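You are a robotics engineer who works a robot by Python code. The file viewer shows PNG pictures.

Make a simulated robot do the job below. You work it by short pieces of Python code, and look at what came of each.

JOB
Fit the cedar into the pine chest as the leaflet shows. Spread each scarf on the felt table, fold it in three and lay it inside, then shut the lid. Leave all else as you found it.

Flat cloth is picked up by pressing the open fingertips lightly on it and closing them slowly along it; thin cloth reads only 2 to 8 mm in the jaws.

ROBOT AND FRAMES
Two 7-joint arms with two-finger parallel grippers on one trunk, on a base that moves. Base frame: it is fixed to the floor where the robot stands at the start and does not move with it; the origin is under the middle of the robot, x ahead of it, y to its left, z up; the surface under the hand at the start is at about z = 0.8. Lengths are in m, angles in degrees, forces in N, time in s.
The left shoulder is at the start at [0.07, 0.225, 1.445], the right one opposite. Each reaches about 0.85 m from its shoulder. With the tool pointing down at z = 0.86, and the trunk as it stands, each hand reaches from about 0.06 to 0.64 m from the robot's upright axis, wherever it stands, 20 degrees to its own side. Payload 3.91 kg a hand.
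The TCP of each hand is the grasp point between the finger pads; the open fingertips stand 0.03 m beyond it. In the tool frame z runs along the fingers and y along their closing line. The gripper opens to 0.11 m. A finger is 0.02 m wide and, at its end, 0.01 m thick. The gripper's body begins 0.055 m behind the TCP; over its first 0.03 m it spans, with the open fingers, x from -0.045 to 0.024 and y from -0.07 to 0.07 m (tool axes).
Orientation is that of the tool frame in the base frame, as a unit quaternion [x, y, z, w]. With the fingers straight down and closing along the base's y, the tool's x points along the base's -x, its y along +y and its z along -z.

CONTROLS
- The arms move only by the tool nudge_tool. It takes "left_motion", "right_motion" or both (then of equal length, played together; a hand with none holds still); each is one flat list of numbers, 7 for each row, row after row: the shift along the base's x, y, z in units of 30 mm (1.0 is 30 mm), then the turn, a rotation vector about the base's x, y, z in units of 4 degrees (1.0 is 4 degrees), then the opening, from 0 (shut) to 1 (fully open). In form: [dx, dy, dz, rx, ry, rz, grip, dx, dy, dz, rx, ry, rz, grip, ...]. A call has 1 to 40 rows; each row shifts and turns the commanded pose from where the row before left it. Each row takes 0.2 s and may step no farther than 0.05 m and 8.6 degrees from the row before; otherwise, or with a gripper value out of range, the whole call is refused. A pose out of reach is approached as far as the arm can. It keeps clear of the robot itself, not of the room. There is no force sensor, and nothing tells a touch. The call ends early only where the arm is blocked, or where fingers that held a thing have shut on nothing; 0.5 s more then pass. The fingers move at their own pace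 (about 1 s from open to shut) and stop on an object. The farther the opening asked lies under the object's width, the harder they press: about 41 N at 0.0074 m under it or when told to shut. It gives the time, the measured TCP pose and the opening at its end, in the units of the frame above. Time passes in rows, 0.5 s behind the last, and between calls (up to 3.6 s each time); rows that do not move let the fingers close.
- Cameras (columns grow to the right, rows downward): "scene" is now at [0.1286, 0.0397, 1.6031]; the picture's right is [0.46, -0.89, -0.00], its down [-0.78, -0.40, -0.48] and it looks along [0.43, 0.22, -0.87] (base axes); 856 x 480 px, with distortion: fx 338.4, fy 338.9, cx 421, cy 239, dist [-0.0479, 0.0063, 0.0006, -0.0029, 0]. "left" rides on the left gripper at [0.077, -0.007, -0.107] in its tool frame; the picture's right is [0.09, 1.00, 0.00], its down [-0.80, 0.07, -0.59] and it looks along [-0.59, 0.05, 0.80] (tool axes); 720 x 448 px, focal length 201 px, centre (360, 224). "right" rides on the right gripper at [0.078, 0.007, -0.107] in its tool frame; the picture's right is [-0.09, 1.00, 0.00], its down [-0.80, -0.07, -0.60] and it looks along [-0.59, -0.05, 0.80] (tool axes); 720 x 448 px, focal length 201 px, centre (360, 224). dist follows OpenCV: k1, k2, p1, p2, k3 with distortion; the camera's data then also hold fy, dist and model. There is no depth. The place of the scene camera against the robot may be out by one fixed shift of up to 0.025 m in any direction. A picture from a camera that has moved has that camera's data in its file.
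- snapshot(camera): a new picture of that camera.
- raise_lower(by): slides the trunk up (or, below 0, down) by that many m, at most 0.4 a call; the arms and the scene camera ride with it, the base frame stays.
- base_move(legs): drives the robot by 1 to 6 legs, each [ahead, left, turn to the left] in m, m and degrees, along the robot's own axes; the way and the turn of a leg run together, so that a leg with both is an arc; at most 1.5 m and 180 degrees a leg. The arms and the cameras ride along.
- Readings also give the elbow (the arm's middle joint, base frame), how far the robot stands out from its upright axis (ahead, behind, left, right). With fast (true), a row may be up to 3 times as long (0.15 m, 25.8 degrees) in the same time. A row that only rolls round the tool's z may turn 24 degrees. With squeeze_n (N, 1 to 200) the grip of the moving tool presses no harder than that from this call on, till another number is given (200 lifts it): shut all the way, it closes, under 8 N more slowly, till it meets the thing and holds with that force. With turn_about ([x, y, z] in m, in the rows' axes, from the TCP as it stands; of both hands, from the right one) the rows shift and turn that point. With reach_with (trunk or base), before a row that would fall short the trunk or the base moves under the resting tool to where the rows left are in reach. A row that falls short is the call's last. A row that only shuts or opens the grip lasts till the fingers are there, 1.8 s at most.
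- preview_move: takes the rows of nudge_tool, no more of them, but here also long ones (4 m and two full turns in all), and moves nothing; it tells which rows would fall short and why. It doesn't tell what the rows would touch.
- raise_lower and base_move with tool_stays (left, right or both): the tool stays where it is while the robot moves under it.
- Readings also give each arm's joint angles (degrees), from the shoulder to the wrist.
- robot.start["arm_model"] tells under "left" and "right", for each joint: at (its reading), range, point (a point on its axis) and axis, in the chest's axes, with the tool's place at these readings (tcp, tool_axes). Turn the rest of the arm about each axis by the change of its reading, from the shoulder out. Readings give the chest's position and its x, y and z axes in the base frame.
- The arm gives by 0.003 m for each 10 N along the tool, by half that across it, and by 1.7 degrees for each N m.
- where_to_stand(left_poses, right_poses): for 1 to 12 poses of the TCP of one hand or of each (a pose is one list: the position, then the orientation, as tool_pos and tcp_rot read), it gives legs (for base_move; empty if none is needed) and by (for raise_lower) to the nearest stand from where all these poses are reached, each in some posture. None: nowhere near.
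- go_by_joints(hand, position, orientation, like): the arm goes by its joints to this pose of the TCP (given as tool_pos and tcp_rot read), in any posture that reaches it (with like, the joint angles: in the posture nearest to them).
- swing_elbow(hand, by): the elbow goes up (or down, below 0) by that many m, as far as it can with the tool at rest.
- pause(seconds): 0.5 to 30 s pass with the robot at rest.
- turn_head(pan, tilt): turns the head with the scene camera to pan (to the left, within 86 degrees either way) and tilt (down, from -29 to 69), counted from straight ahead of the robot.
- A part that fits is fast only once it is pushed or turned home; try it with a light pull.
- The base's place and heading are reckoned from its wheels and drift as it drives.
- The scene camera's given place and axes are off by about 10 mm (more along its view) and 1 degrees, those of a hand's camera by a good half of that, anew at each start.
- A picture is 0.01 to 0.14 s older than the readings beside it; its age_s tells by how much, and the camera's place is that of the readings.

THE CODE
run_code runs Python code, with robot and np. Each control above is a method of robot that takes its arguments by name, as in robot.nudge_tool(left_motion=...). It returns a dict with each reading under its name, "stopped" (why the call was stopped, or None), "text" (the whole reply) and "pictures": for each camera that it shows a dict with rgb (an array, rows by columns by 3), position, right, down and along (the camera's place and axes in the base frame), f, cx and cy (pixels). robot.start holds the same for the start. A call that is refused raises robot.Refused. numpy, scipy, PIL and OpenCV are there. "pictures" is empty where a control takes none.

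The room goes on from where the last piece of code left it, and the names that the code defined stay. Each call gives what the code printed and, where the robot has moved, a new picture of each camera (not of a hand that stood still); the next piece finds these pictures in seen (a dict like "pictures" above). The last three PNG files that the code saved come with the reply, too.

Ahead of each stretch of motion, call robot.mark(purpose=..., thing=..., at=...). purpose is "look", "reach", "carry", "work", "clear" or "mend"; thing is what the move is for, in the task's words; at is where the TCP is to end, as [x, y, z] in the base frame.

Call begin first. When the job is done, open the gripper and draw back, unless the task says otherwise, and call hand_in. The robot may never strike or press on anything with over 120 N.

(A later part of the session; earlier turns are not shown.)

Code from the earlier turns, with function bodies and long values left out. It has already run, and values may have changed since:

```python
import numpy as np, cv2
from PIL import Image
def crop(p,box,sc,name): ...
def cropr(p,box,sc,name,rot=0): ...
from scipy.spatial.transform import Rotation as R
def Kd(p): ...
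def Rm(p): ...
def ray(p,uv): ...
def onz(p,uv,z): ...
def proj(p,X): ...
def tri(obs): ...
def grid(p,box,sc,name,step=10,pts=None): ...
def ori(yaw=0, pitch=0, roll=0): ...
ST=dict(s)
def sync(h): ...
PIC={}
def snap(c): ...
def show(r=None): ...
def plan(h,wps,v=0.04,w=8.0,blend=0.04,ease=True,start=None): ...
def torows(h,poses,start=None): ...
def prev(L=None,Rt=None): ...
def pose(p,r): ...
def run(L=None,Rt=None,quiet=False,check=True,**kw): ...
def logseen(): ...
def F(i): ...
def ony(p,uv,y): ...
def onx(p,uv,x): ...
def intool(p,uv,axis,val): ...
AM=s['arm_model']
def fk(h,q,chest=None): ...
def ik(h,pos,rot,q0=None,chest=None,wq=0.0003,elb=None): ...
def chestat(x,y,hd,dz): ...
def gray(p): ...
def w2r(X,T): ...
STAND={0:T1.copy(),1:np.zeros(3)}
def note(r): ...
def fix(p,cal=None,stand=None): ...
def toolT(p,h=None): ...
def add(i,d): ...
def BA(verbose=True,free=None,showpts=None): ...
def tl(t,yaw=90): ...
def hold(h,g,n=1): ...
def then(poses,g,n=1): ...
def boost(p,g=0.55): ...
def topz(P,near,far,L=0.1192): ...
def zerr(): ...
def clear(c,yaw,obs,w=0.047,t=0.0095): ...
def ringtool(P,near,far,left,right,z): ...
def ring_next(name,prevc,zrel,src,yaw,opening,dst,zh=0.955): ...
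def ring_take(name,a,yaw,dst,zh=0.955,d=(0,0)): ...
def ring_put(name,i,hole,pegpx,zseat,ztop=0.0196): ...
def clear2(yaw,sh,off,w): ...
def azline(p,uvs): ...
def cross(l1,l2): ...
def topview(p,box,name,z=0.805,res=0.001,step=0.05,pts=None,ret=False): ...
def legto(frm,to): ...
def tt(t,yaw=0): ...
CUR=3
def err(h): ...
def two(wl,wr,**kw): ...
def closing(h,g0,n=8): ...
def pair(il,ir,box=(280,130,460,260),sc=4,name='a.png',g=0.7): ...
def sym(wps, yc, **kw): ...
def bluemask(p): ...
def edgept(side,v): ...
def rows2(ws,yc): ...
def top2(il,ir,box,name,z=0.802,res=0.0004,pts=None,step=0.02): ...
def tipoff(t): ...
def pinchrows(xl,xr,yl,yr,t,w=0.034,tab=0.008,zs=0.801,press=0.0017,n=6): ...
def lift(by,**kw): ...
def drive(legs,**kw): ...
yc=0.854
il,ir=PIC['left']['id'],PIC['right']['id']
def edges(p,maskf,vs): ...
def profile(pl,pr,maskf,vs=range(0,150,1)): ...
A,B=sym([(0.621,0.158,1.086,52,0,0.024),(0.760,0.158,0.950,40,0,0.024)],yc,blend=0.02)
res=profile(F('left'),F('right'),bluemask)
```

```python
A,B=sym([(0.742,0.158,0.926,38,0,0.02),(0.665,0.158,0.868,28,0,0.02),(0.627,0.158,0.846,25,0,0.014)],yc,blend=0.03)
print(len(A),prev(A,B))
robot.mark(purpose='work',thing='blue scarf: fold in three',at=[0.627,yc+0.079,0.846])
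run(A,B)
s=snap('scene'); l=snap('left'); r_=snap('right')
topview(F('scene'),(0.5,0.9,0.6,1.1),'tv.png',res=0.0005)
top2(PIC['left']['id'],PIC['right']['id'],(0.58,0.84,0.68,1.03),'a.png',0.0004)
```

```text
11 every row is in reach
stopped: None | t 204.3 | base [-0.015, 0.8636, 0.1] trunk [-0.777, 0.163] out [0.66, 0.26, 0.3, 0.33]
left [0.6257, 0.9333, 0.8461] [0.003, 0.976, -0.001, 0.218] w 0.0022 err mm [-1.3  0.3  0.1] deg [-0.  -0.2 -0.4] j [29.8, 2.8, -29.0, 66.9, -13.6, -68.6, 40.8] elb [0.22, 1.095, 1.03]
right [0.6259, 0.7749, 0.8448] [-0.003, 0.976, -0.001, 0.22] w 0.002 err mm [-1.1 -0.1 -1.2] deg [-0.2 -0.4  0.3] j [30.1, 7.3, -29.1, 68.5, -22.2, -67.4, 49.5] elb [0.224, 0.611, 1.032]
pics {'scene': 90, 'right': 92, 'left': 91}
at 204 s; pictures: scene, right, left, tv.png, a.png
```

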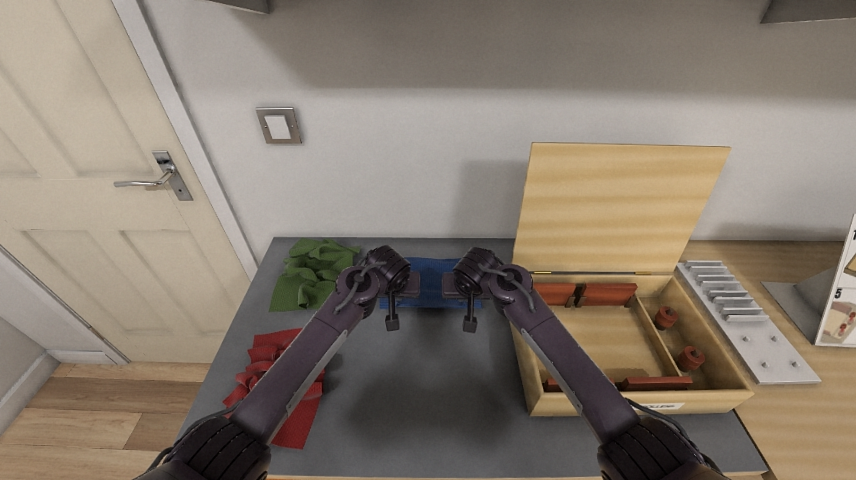

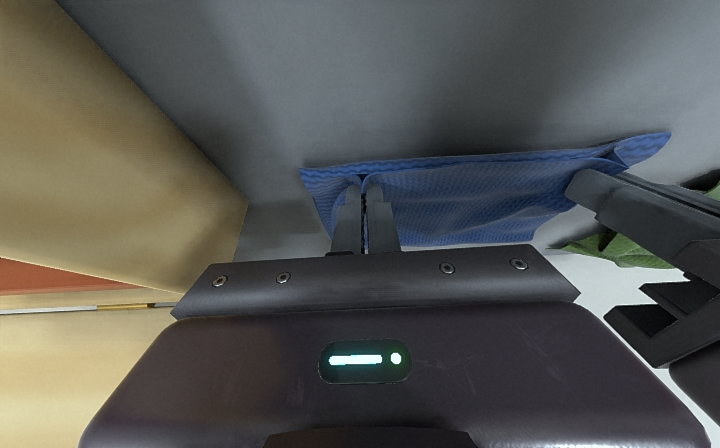

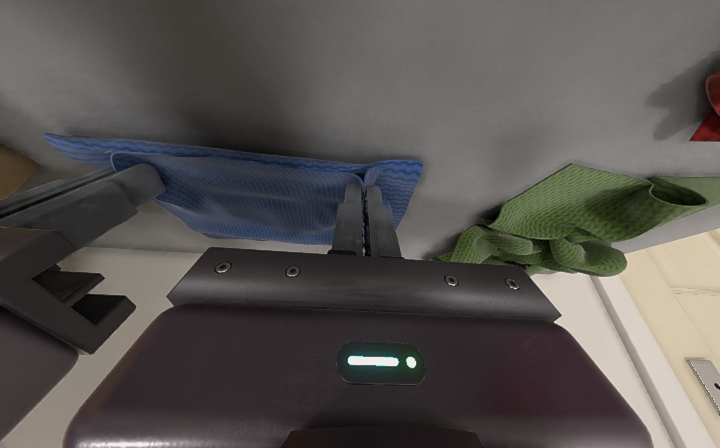

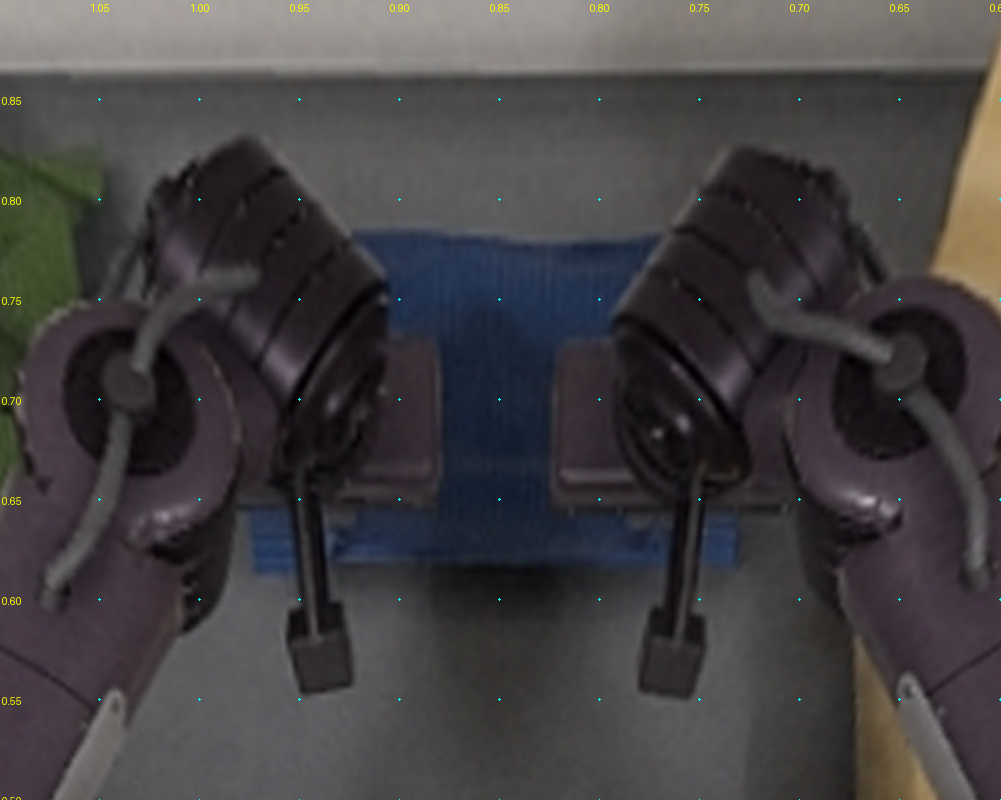

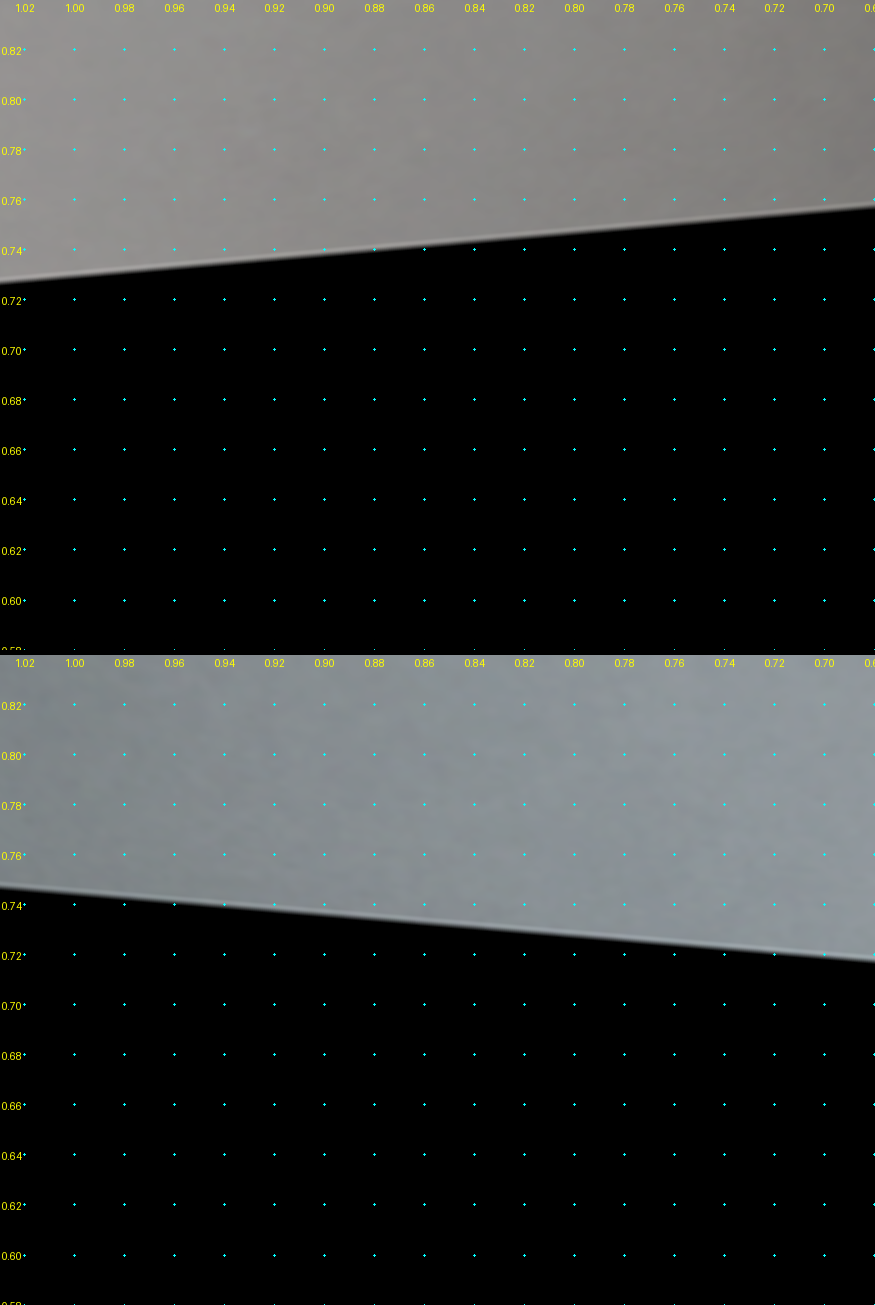

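```python
il,ir=PIC['left']['id'],PIC['right']['id']; print(il,ir)
top2(il,ir,(0.58,0.82,0.68,1.03),'a.png',z=0.806,res=0.0004)
grid(boost(F(il),0.7),(300,140,440,260),8,'b.png',10)
grid(boost(F(ir),0.7),(285,140,425,260),8,'c.png',10)
```

```text
94 95
at 204 s; pictures: a.png, b.png, c.png
```

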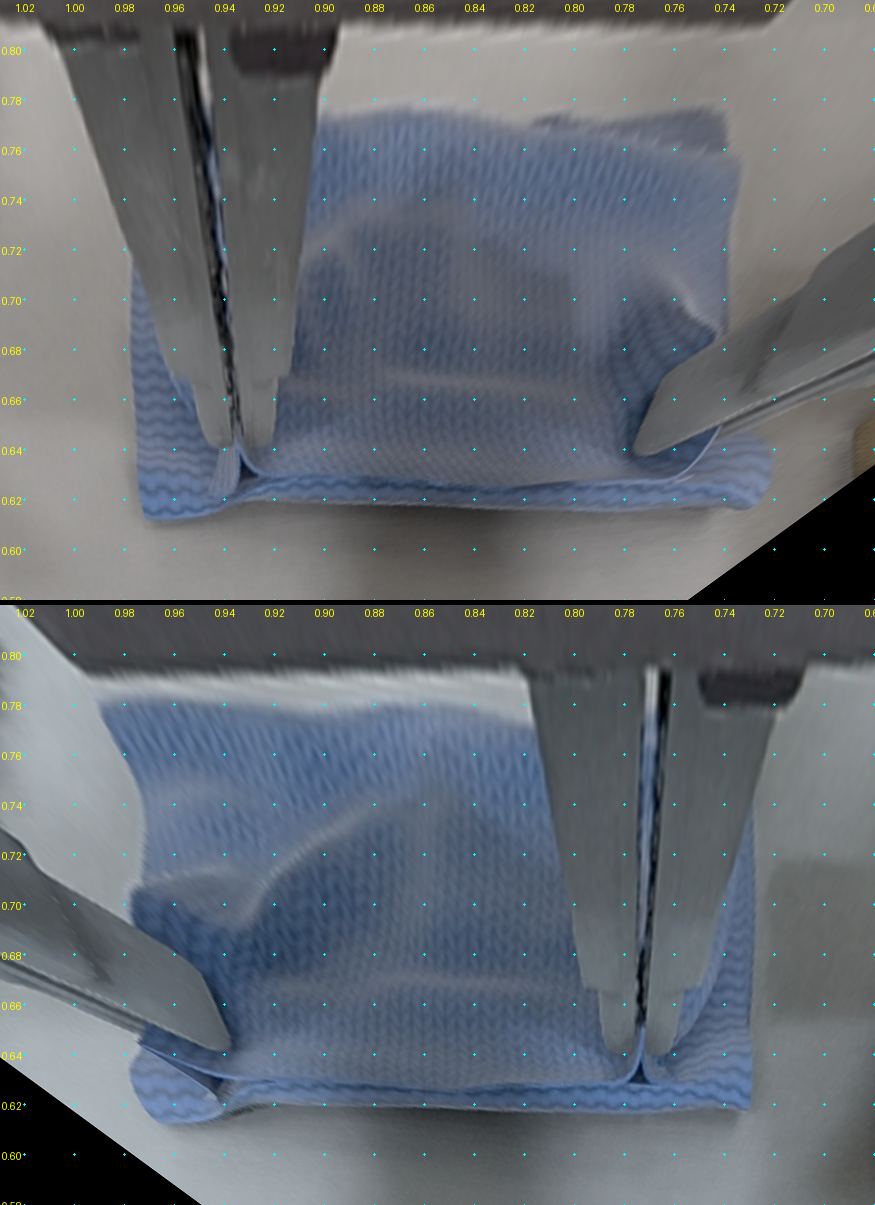

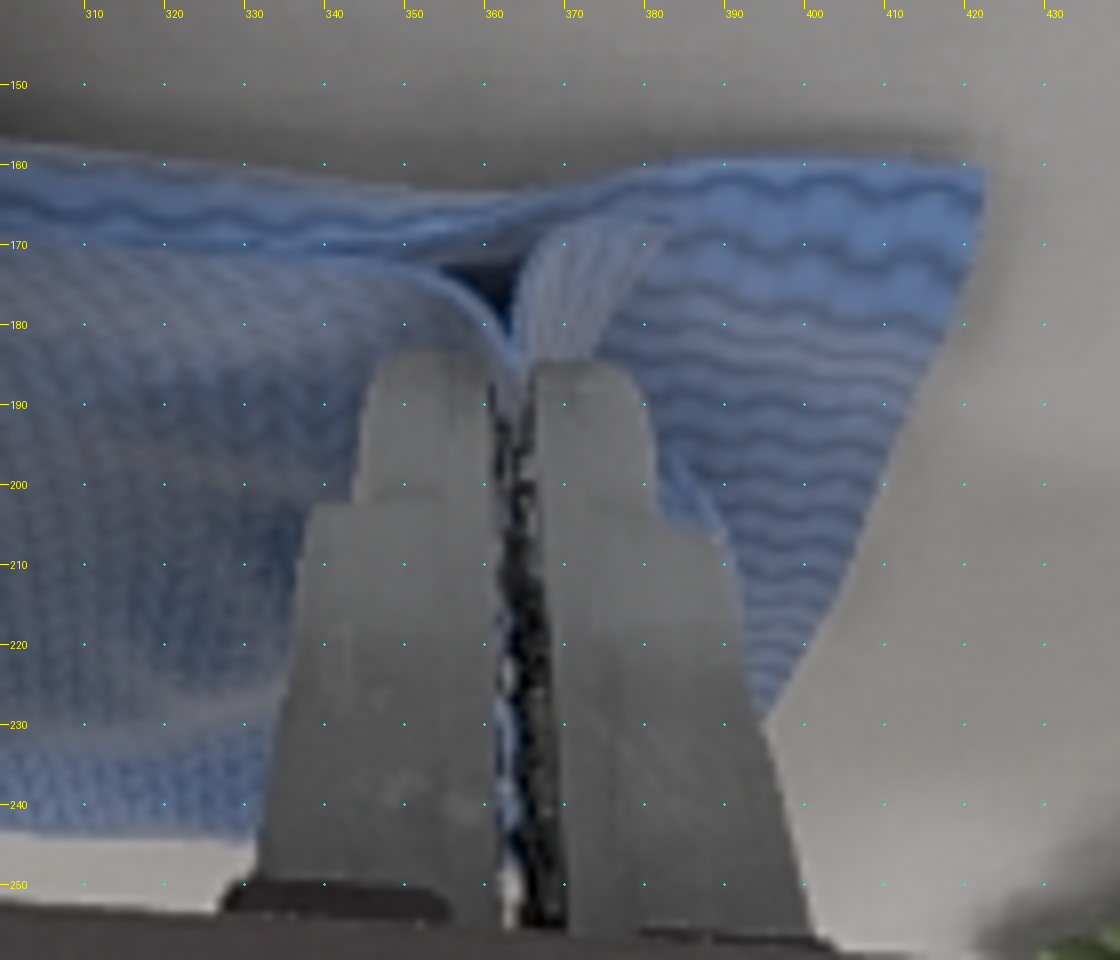

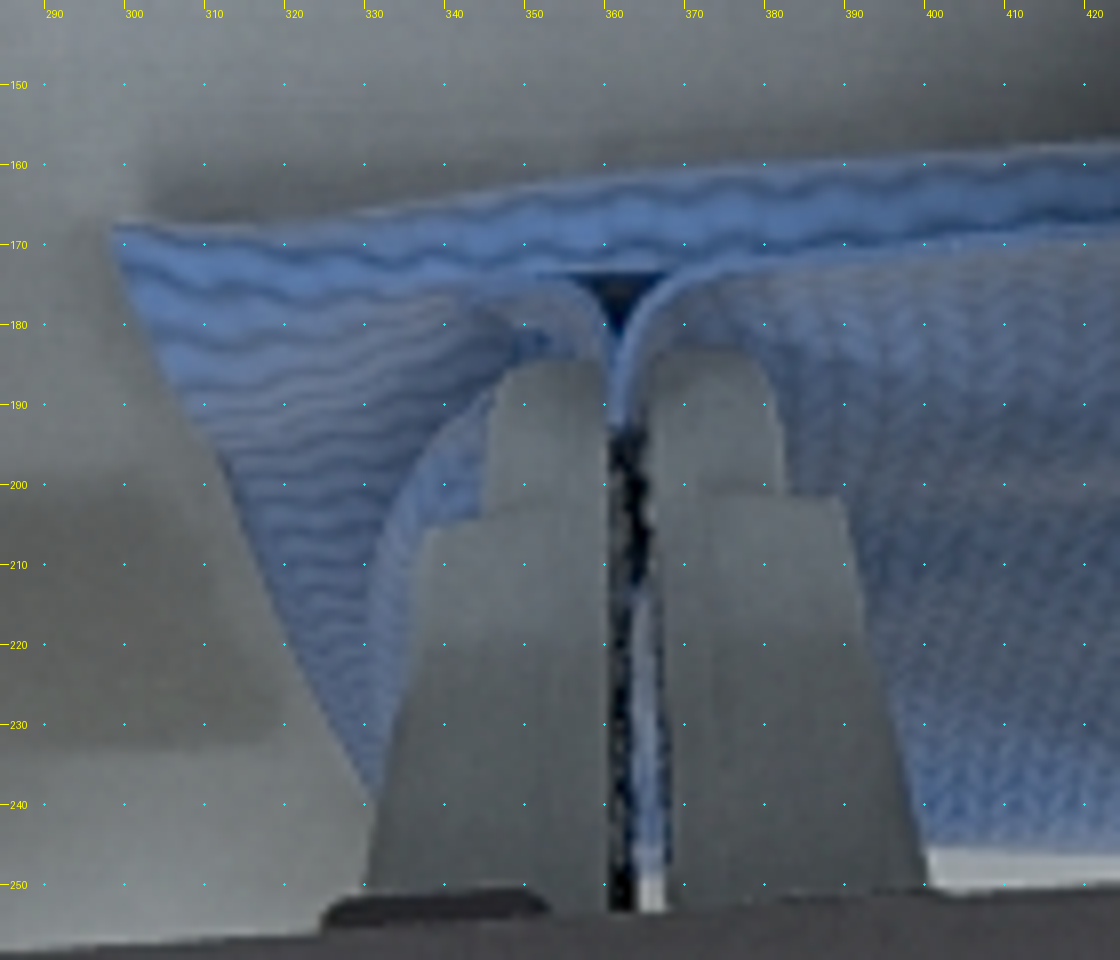

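```python
yc=0.853
ws=[(0.626,0.158,0.840,25,0),(0.626,0.158,0.8355,25,0),(0.626,0.158,0.8348,25,0)]
for k in range(1,6):
    w=0.038*k/5; ws.append((0.626,0.158+min(w,0.036),0.8348,25,w))
ws+=[(0.626,0.194,0.8348,25,0.040),(0.626,0.195,0.840,25,0.040),(0.626,0.200,0.852,25,0.040),(0.626,0.206,0.862,25,0.040)]
A,B=rows2(ws,yc)
robot.mark(purpose='clear',thing='blue scarf: let go of the folded edge',at=[0.626,yc+0.103,0.862])
run(A,B)
s=snap('scene'); l=snap('left'); r_=snap('right')
il,ir=PIC['left']['id'],PIC['right']['id']
top2(il,ir,(0.58,0.82,0.68,1.03),'a.png',z=0.805,res=0.0004)
```

```text
stopped: None | t 207.8 | base [-0.015, 0.8636, 0.1] trunk [-0.777, 0.163] out [0.66, 0.26, 0.3, 0.34]
left [0.6257, 0.956, 0.8621] [0.001, 0.976, -0.002, 0.216] w 0.041 err mm [-0.3  0.   0.1] deg [-0.2  0.  -0.2] j [28.3, 3.9, -24.6, 71.0, -16.4, -71.3, 39.7] elb [0.214, 1.102, 1.026]
right [0.6256, 0.7492, 0.8613] [-0.003, 0.975, -0.001, 0.221] w 0.0385 err mm [-0.4 -0.8 -0.7] deg [-0.2 -0.5  0.3] j [29.0, 9.3, -24.8, 72.4, -28.0, -69.2, 51.1] elb [0.219, 0.6, 1.03]
pics {'scene': 93, 'right': 95, 'left': 94}
at 208 s; pictures: scene, right, left, a.png
```

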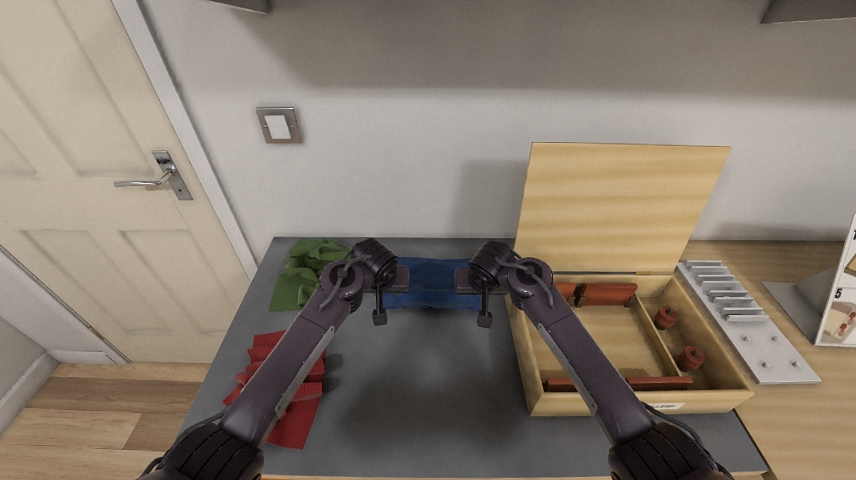

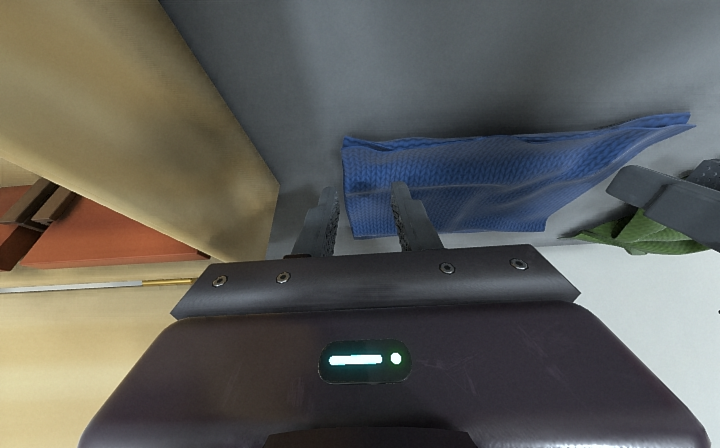

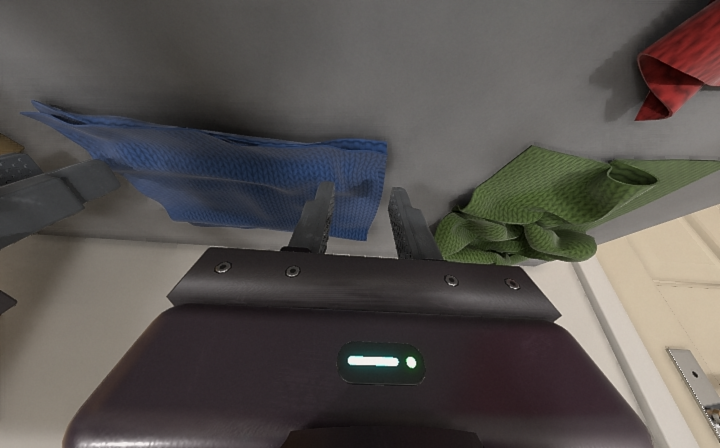

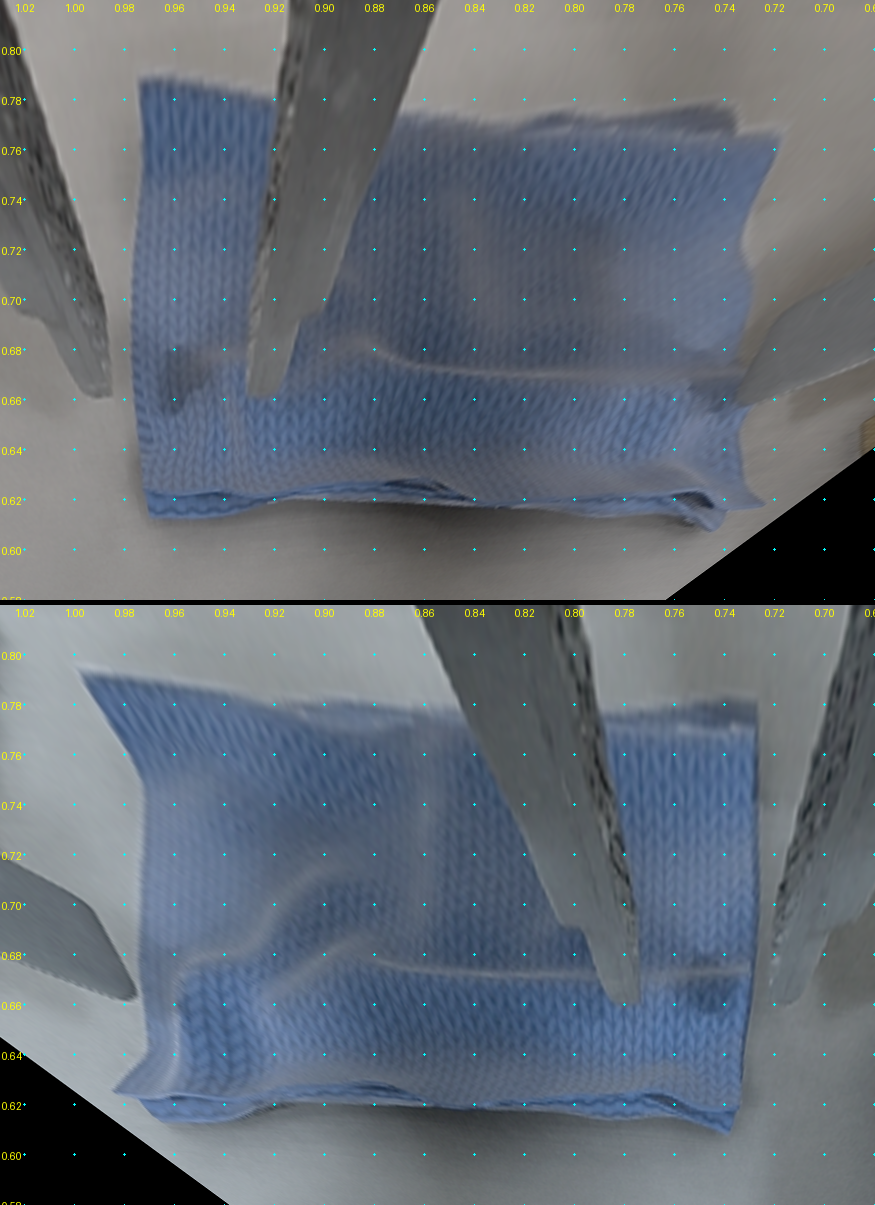

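```python
def rollrot(t,deg): return R.from_euler('x',deg,degrees=True)*tt(t)
def packpinch(xl,xr,yl,yr,t,w=0.040,out=0.003,zc=0.8005,roll=3.5,n=7):
    """pinch of a folded stack: the outer finger starts on the felt beside the side edge, the inner one stays put on the stack"""
    dx,dz=tipoff(t); res=[]
    for x,y,sg in((xl,yl,1),(xr,yr,-1)):
        Rr=rollrot(t,-sg*roll)
        c=np.array([x-dx,y+sg*(out-w/2)+sg*(-dz)*np.sin(np.radians(roll)),zc-dz])
        down=[(c+[0,0,h],Rr,w/0.11) for h in(0.016,0.008,0.003,0,0)]
        ws=[w*(1-(k+1)/n) for k in range(n)]
        cl=[(c+[0,-sg*min(w-ww,w-0.005)/2*f,0.001*(k+1)/n],Rr,ww/0.11) for k,(ww,f) in enumerate(zip(ws,[0.4,0.75,0.9,1,1,1,1,1,1]))]
        cl+=[cl[-1]]*2
        res.append((down,cl))
    return res
(dl,cl),(dr,cr)=packpinch(0.635,0.634,0.973,0.733,22)
dl[0]=(dl[0][0],rollrot(23.5,-1.7),dl[0][2]); dr[0]=(dr[0][0],rollrot(23.5,1.7),dr[0][2])
print(np.round(dl[-1][0],4),np.round(dr[-1][0],4),np.round(cl[-1][0],4),np.round(cr[-1][0],4))
robot.mark(purpose='reach',thing='folded blue scarf',at=[float(v) for v in cl[-1][0]])
run(dl+cl,dr+cr)
l=snap('left'); r_=snap('right')
il,ir=PIC['left']['id'],PIC['right']['id']
grid(boost(F(il),0.7),(300,140,440,260),8,'b.png',10)
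grid(boost(F(ir),0.7),(285,140,425,260),8,'c.png',10)
```

```text
[0.633  0.9579 0.8321] [0.632  0.7481 0.8321] [0.633  0.9404 0.8331] [0.632  0.7656 0.8331]
stopped: None | t 215.9 | base [-0.015, 0.8636, 0.1] trunk [-0.777, 0.163] out [0.67, 0.26, 0.28, 0.32]
left [0.6325, 0.9406, 0.8341] [-0.004, 0.981, -0.03, 0.194] w 0.0032 err mm [-0.5  0.2  1. ] deg [ 0.  -0.4 -0.2] j [30.7, 0.2, -22.2, 61.7, -16.8, -67.0, 38.3] elb [0.225, 1.084, 1.033]
right [0.632, 0.7642, 0.834] [0.006, 0.98, 0.029, 0.195] w 0.006 err mm [-0.  -1.4  0.9] deg [-0.1 -0.5 -0.1] j [31.2, 5.7, -23.0, 63.4, -27.7, -65.3, 49.5] elb [0.23, 0.618, 1.035]
pics {'scene': 96, 'right': 98, 'left': 97}
at 216 s; pictures: scene, right, left, b.png, c.png
```

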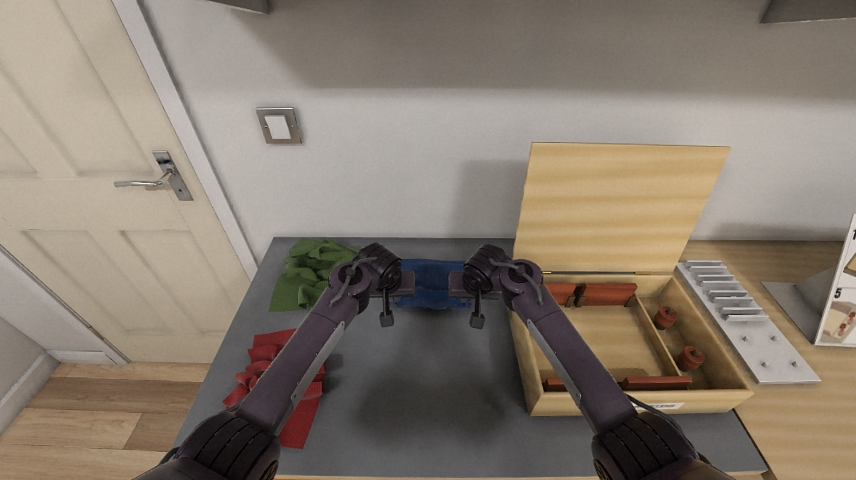

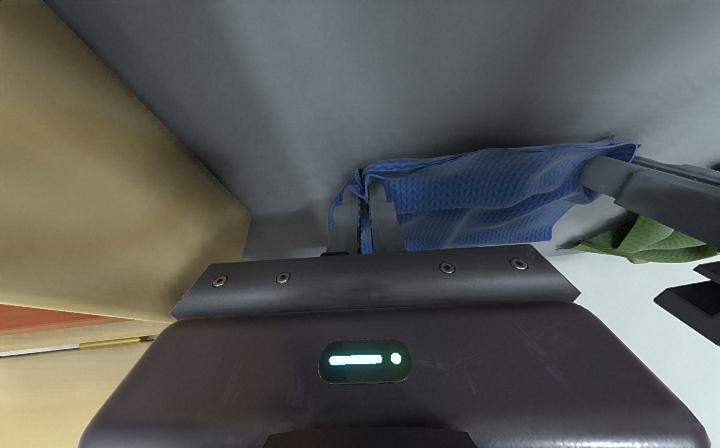

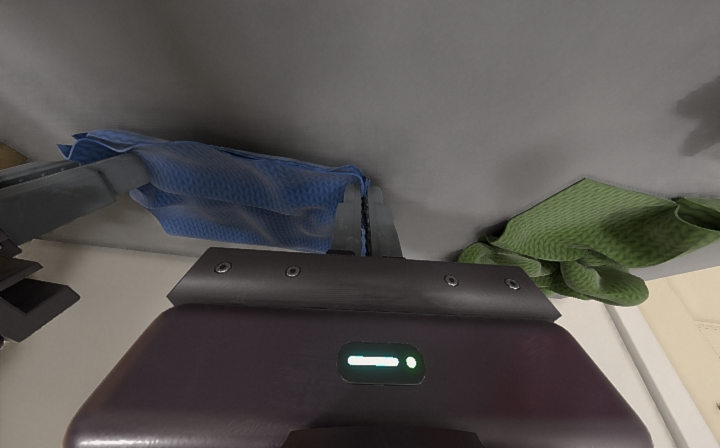

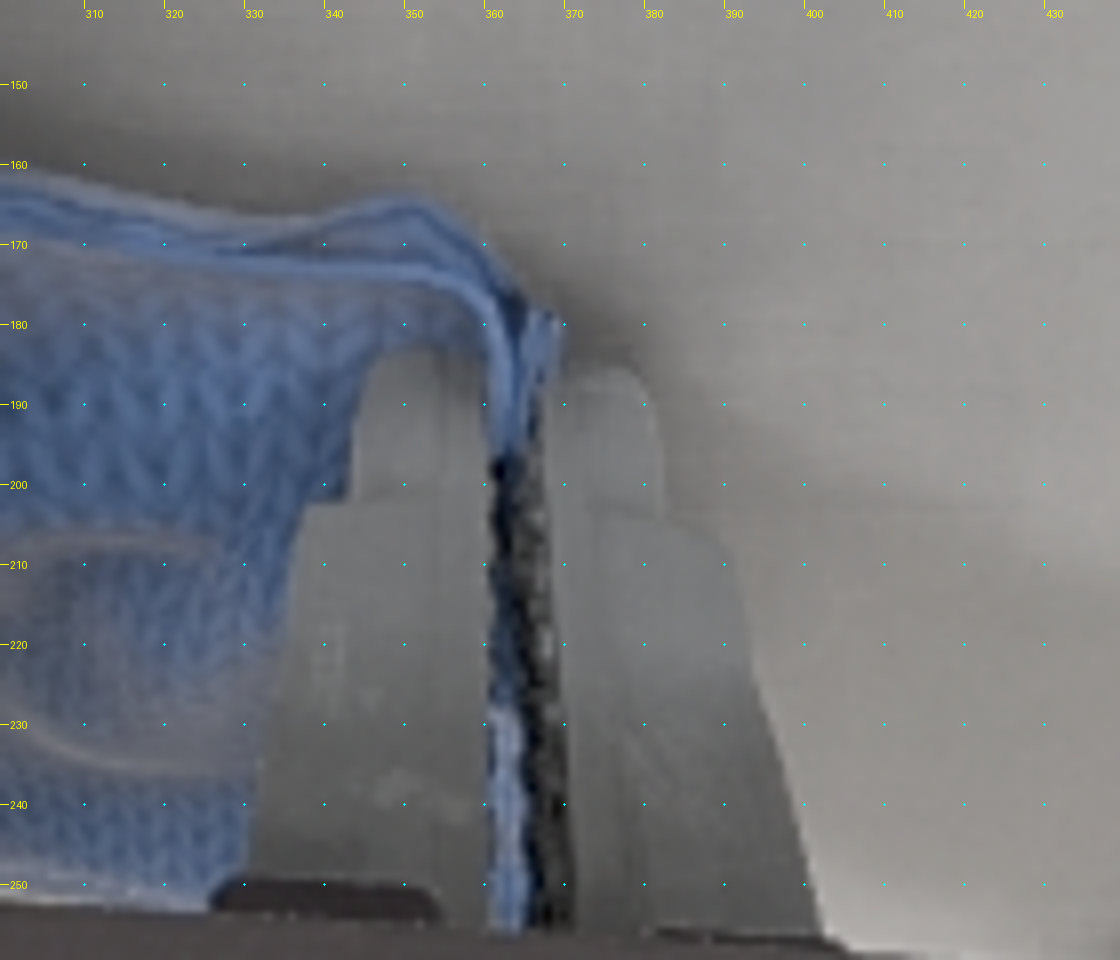

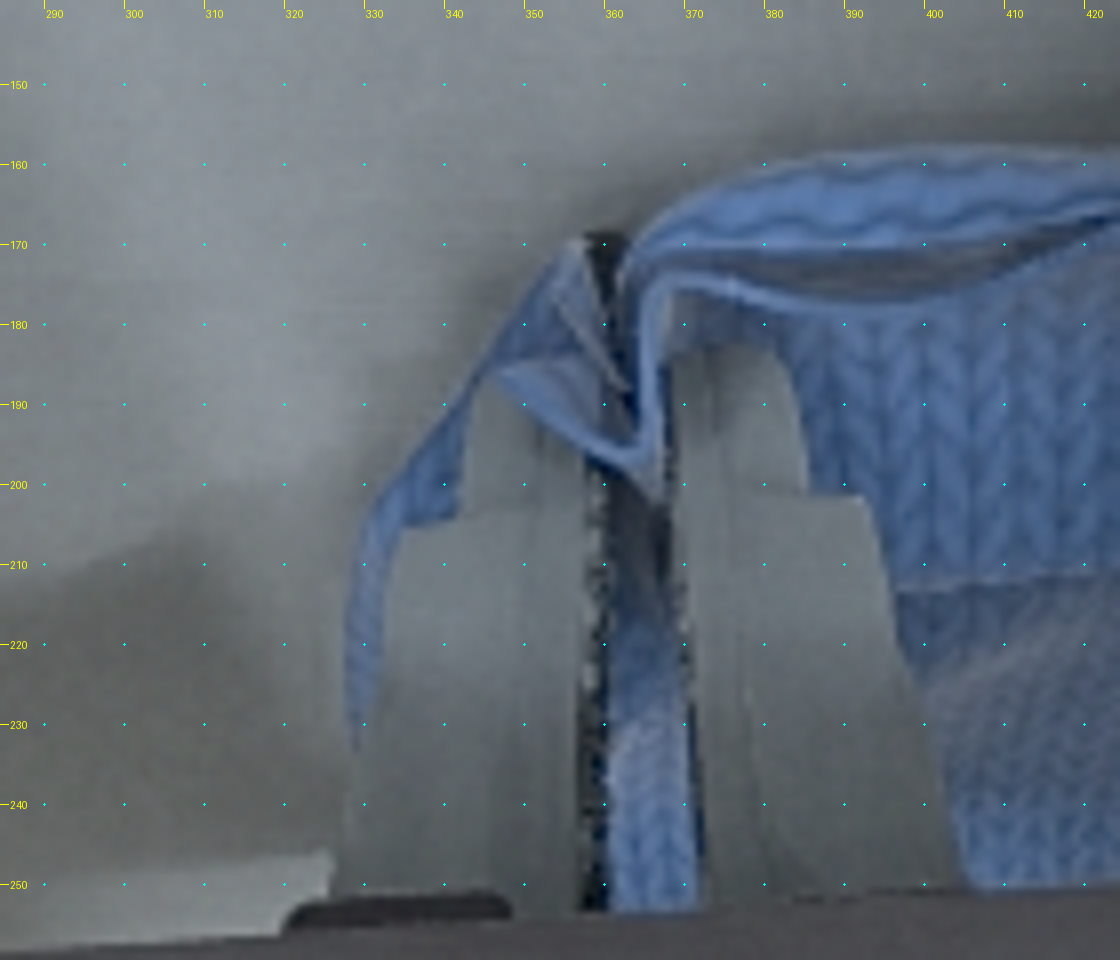

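```python
def simpath(wps,yc,dbase=(0,0,0),q=None,sp=0.176,n=4):
    cp=np.array(ST['chest position'])+np.array(dbase); cR=np.array(ST['chest axes']).T
    q=q or {h:np.array(ST[h+'_joint angles']) for h in('left','right')}
    last=np.array(wps[0],float)
    for w in wps:
        w=np.array(w,float)
        for a in np.linspace(0,1,n+1)[1:]:
            x,y,z,t=last+(w-last)*a; out=''
            for h,sg in(('left',1),('right',-1)):
                q[h],e,ea,pts=ik(h,np.array([x,y+sg*sp/2,z]),rollrot(t,-sg*3.5),q[h],(cp,cR))
                out+=' | %s e%.0f el%s'%(np.round(q[h]).astype(int),e*1000,np.round(pts[3],2))
        print(np.round(w,3),out); last=w
    return q
print(AM['left']['range'])
for db in((0,0,0),(0,0,0.15)):
    print('stay',db); simpath([(0.632,0.853,0.834,22),(0.6,0.853,1.10,56 if db[2]==0 else 35),(0.54,0.52,1.10,56 if db[2]==0 else 35),(0.55,0.52,1.0,42 if db[2]==0 else 25),(0.45,0.52,0.845,16)],0,db)
for db in((0,-0.34,0),(0,-0.34,0.15)):
    print('moved',db); simpath([(0.54,0.52,1.10,56 if db[2]==0 else 35),(0.55,0.52,1.0,42 if db[2]==0 else 25),(0.45,0.52,0.845,16)],0,db)
```

```text
[[-66.0, 170.0], [-23.0, 147.0], [-147.0, 147.0], [2.0, 144.0], [-84.0, 84.0], [-115.0, 115.0], [-172.0, 172.0]]
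stay (0, 0, 0)
[ 0.632  0.853  0.834 22.   ]  | [ 31   0 -22  61 -17 -67  38] e0 el[0.23 1.08 1.03] | [ 32   5 -23  62 -28 -65  49] e0 el[0.23 0.62 1.04]
[ 0.6    0.853  1.1   56.   ]  | [ 31  19 -36 109  -4 -76  47] e0 el[0.22 1.18 1.04] | [ 29  22 -31 111 -18 -75  58] e0 el[0.21 0.54 1.04]
[ 0.54  0.52  1.1  56.  ]  | [ 62 -21 -74  65  -8 -85  85] e1 el[0.3  0.96 1.16] | [ 15  25  38 107 -82 -48  63] e0 el[0.15 0.5  1.03]
[ 0.55  0.52  1.   42.  ]  | [ 54 -21 -69  57 -17 -74  89] e9 el[0.28 0.97 1.13] | [ 14  25  30  94 -78 -53  57] e0 el[0.14 0.5  1.03]
[ 0.45   0.52   0.845 16.   ]  | [ 37 -21 -62  52 -28 -70  92] e17 el[0.23 0.97 1.07] | [  4  33  20  84 -82 -52  65] e0 el[0.1  0.47 1.03]
stay (0, 0, 0.15)
[ 0.632  0.853  0.834 22.   ]  | [ 46 -11 -16   7   0 -31  20] e8 el[0.28 1.03 1.24] | [ 46  -9 -12   7   0 -31  17] e3 el[0.29 0.69 1.24]
[ 0.6    0.853  1.1   35.   ]  | [ 20   2 -25  92   8 -76  19] e0 el[0.18 1.09 1.16] | [ 18   2 -21  94   7 -76  16] e0 el[0.17 0.63 1.15]
[ 0.54  0.52  1.1  35.  ]  | [ 51 -21 -67  53 -21 -71  91] e13 el[0.27 0.97 1.26] | [ 26 -11  52  97 -27 -85 -24] e0 el[0.2  0.68 1.17]
[ 0.55  0.52  1.   25.  ]  | [ 47 -21 -67  41 -22 -56  90] e32 el[0.26 0.97 1.25] | [ 21  -1  42  80 -20 -77 -21] e0 el[0.18 0.63 1.16]
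[ 0.45   0.52   0.845 16.   ]  | [ 33 -21 -74  34 -14 -45  88] e48 el[0.21 0.96 1.21] | [  9   1  42  67 -18 -64 -25] e0 el[0.12 0.62 1.14]
moved (0, -0.34, 0)
[ 0.54  0.52  1.1  56.  ]  | [ 26  26 -38 122  -7 -81  55] e0 el[0.19 0.87 1.04] | [ 25  27 -33 123 -20 -81  65] e0 el[0.19 0.17 1.04]
[ 0.55  0.52  1.   42.  ]  | [ 17  15 -29 110 -13 -79  48] e0 el[0.16 0.82 1.01] | [ 17  17 -26 111 -26 -79  59] e0 el[0.16 0.22 1.01]
[ 0.45   0.52   0.845 16.   ]  | [  0   5 -20 103 -20 -84  41] e0 el[0.08 0.77 0.98] | [  0   5 -16 103 -34 -84  52] e0 el[0.08 0.28 0.98]
moved (0, -0.34, 0.15)
[ 0.54  0.52  1.1  35.  ]  | [ 13  12 -27 105 -14 -79  44] e0 el[0.14 0.8  1.15] | [ 14  13 -24 106 -27 -78  56] e0 el[0.15 0.24 1.15]
[ 0.55  0.52  1.   25.  ]  | [ 14   7 -24  87 -16 -73  42] e0 el[0.15 0.78 1.15] | [ 16  10 -24  88 -27 -72  54] e0 el[0.16 0.25 1.15]
[ 0.45   0.52   0.845 16.   ]  | [  5  10 -32  76 -11 -60  43] e0 el[0.1  0.79 1.14] | [  8  15 -35  77 -18 -58  54] e0 el[0.12 0.23 1.14]
at 216 s; pictures: none, as the robot has not moved
```

```python
def symr(wps,yc,roll=3.5,**kw):
    return two([((w[0],yc+w[1]/2,w[2]),rollrot(w[3],-roll),w[4])+tuple(w[5:]) for w in wps],[((w[0],yc-w[1]/2,w[2]),rollrot(w[3],roll),w[4])+tuple(w[5:]) for w in wps],**kw)
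sp=0.174
A,B=symr([(0.630,sp,0.88,26,0,0.018),(0.55,sp,0.995,42,0,0.022)],0.853,blend=0.03)
print(len(A))
robot.mark(purpose='carry',thing='folded blue scarf into the pine chest',at=[0.449,0.52+sp/2,0.845])
run(A,B)
s=snap('scene')
Image.fromarray(s['rgb'][180:400,290:580]).resize((1160,880),Image.LANCZOS).save('s.png')
```

```text
10
stopped: None | t 218.6 | base [-0.015, 0.8636, 0.1] trunk [-0.777, 0.163] out [0.59, 0.26, 0.37, 0.38]
left [0.5492, 0.9397, 0.9945] [-0.008, 0.933, -0.03, 0.36] w 0.0032 err mm [-0.8 -0.3 -0.5] deg [-0.  -0.2 -0.4] j [17.3, 16.2, -32.3, 109.9, -8.8, -78.4, 46.2] elb [0.157, 1.163, 1.009]
right [0.5496, 0.7657, 0.9933] [0.008, 0.933, 0.03, 0.359] w 0.0035 err mm [-0.4 -0.3 -1.7] deg [ 0.  -0.1  0.4] j [15.5, 17.9, -25.6, 111.3, -24.2, -77.1, 56.9] elb [0.154, 0.556, 1.009]
pics {'scene': 96, 'right': 100, 'left': 99}
at 219 s; pictures: scene, right, left, s.png
```

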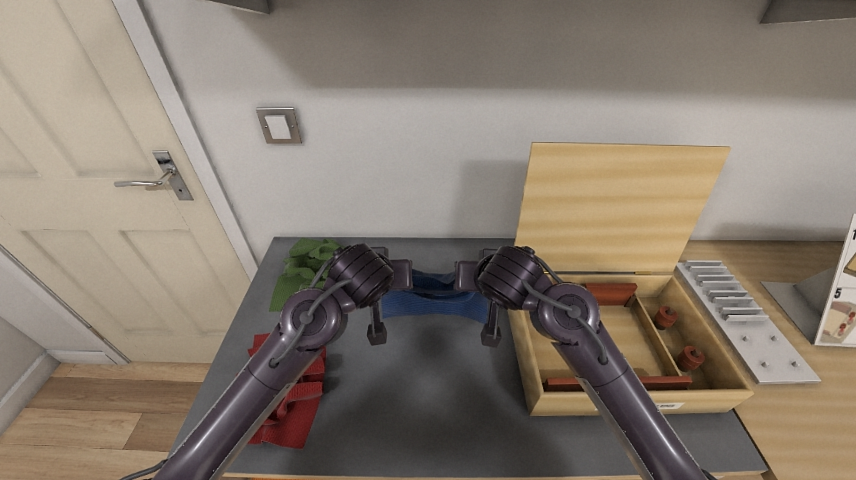

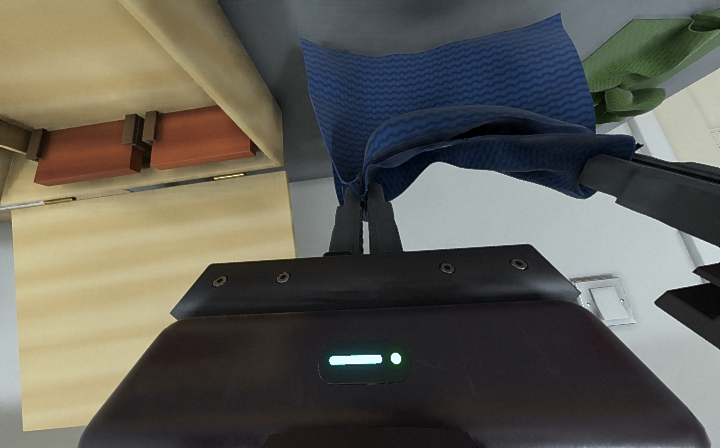

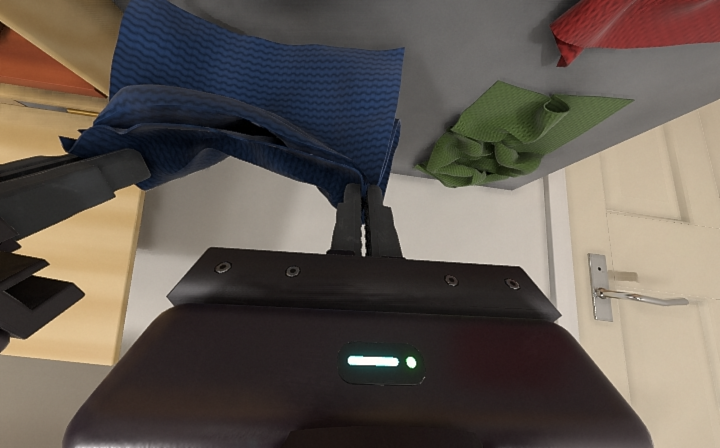

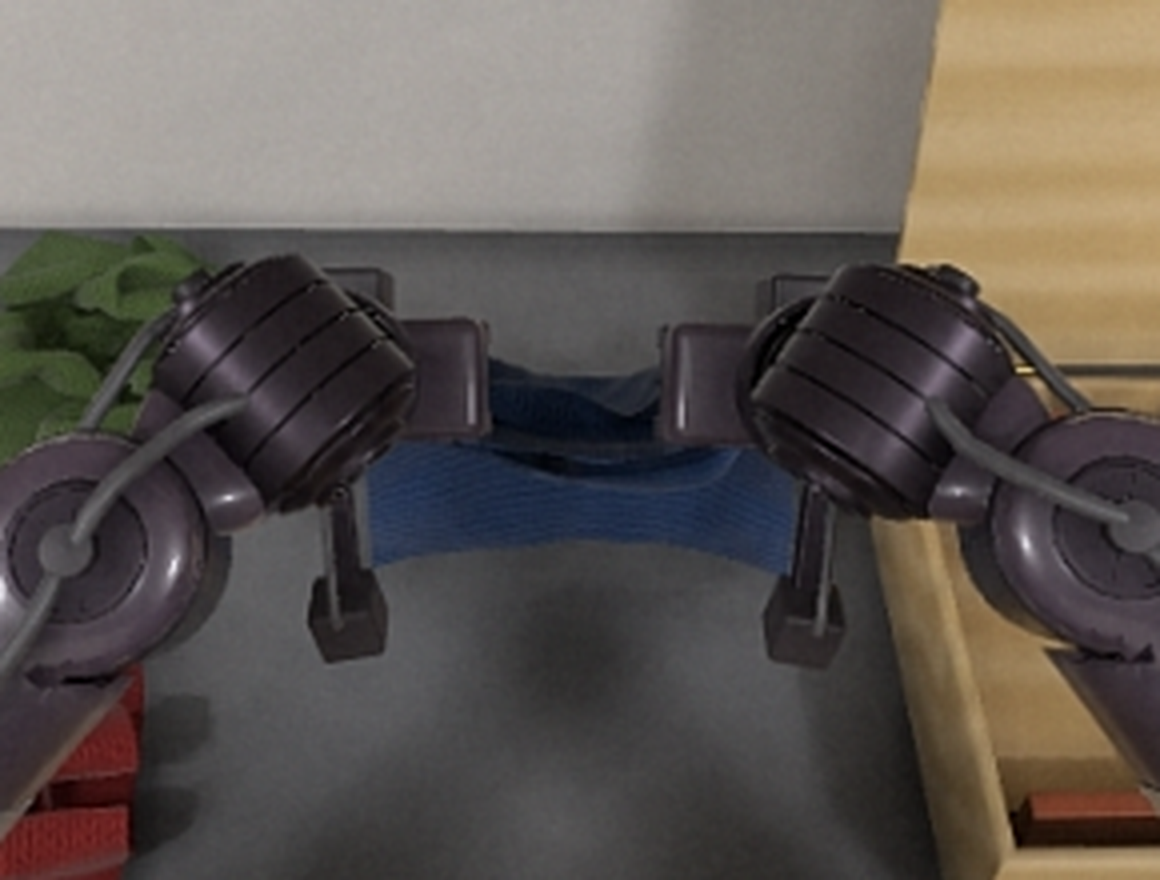

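```python
logseen()
il,ir=PIC['left']['id'],PIC['right']['id']
print(tri([(F(il),(404,47)),(F(ir),(560,13))]))
print(onz(F(ir),(301,38),0.83),onz(F(ir),(301,38),0.84))
print(STAND,CUR)
```

```text
{'scene': 102, 'right': 103, 'left': 104}
(array([0.5716, 0.9599, 0.8267]), [8.773328348717359e-05, 8.773328348739329e-05])
[0.5563 0.7322 0.83  ] [0.5497 0.734  0.84  ]
{0: array([0.0053, 0.0006, 0.0064]), 1: array([ 0.0049, -0.0011, -0.0018]), 2: array([-0.0002,  0.001 , -0.0024]), 3: array([0., 0., 0.])} 3
at 219 s; pictures: none, as the robot has not moved
```

```python
robot.mark(purpose='carry',thing='folded blue scarf into the pine chest',at=[0.55,0.52+sp/2,1.095])
lift(0.10)
drive([[0.0,-0.333,0.0]])
STAND[4]=np.zeros(3); CUR=4
s=snap('scene'); l=snap('left'); r_=snap('right')
topview(F('scene'),(0.3,0.75,0.2,0.8),'tv.png',z=0.885,res=0.0006)
```

```text
stopped: None | t 220.6 | base [-0.015, 0.8636, 0.1] trunk [-0.877, 0.063] out [0.59, 0.26, 0.37, 0.38]
left [0.5499, 0.94, 1.094] [-0.008, 0.933, -0.031, 0.36] w 0.0032 err mm [0. 0. 0.] deg [0. 0. 0.] j [17.6, 16.5, -32.0, 109.8, -11.9, -78.1, 49.2] elb [0.159, 1.165, 1.11]
right [0.5497, 0.7653, 1.093] [0.008, 0.933, 0.031, 0.359] w 0.0035 err mm [0. 0. 0.] deg [0. 0. 0.] j [16.3, 18.7, -25.7, 111.2, -28.0, -76.7, 61.1] elb [0.157, 0.552, 1.111]
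pics {'scene': 102, 'right': 103, 'left': 104}
stopped: None | t 223.5 | base [-0.0116, 0.5335, 0.8] trunk [-0.877, 0.063] out [0.59, 0.26, 0.37, 0.38]
left [0.5512, 0.6161, 1.0948] [-0.011, 0.932, -0.03, 0.36] w 0.0032 err mm [0. 0. 0.] deg [0. 0. 0.] j [17.6, 16.5, -32.0, 109.9, -11.9, -78.2, 49.2] elb [0.159, 0.839, 1.11]
right [0.5526, 0.442, 1.0938] [0.005, 0.933, 0.032, 0.359] w 0.0035 err mm [0. 0. 0.] deg [0. 0. 0.] j [16.3, 18.5, -25.6, 111.1, -28.1, -76.9, 61.0] elb [0.162, 0.227, 1.111]
pics {'scene': 102, 'right': 103, 'left': 104}
at 224 s; pictures: scene, right, left, tv.png
```

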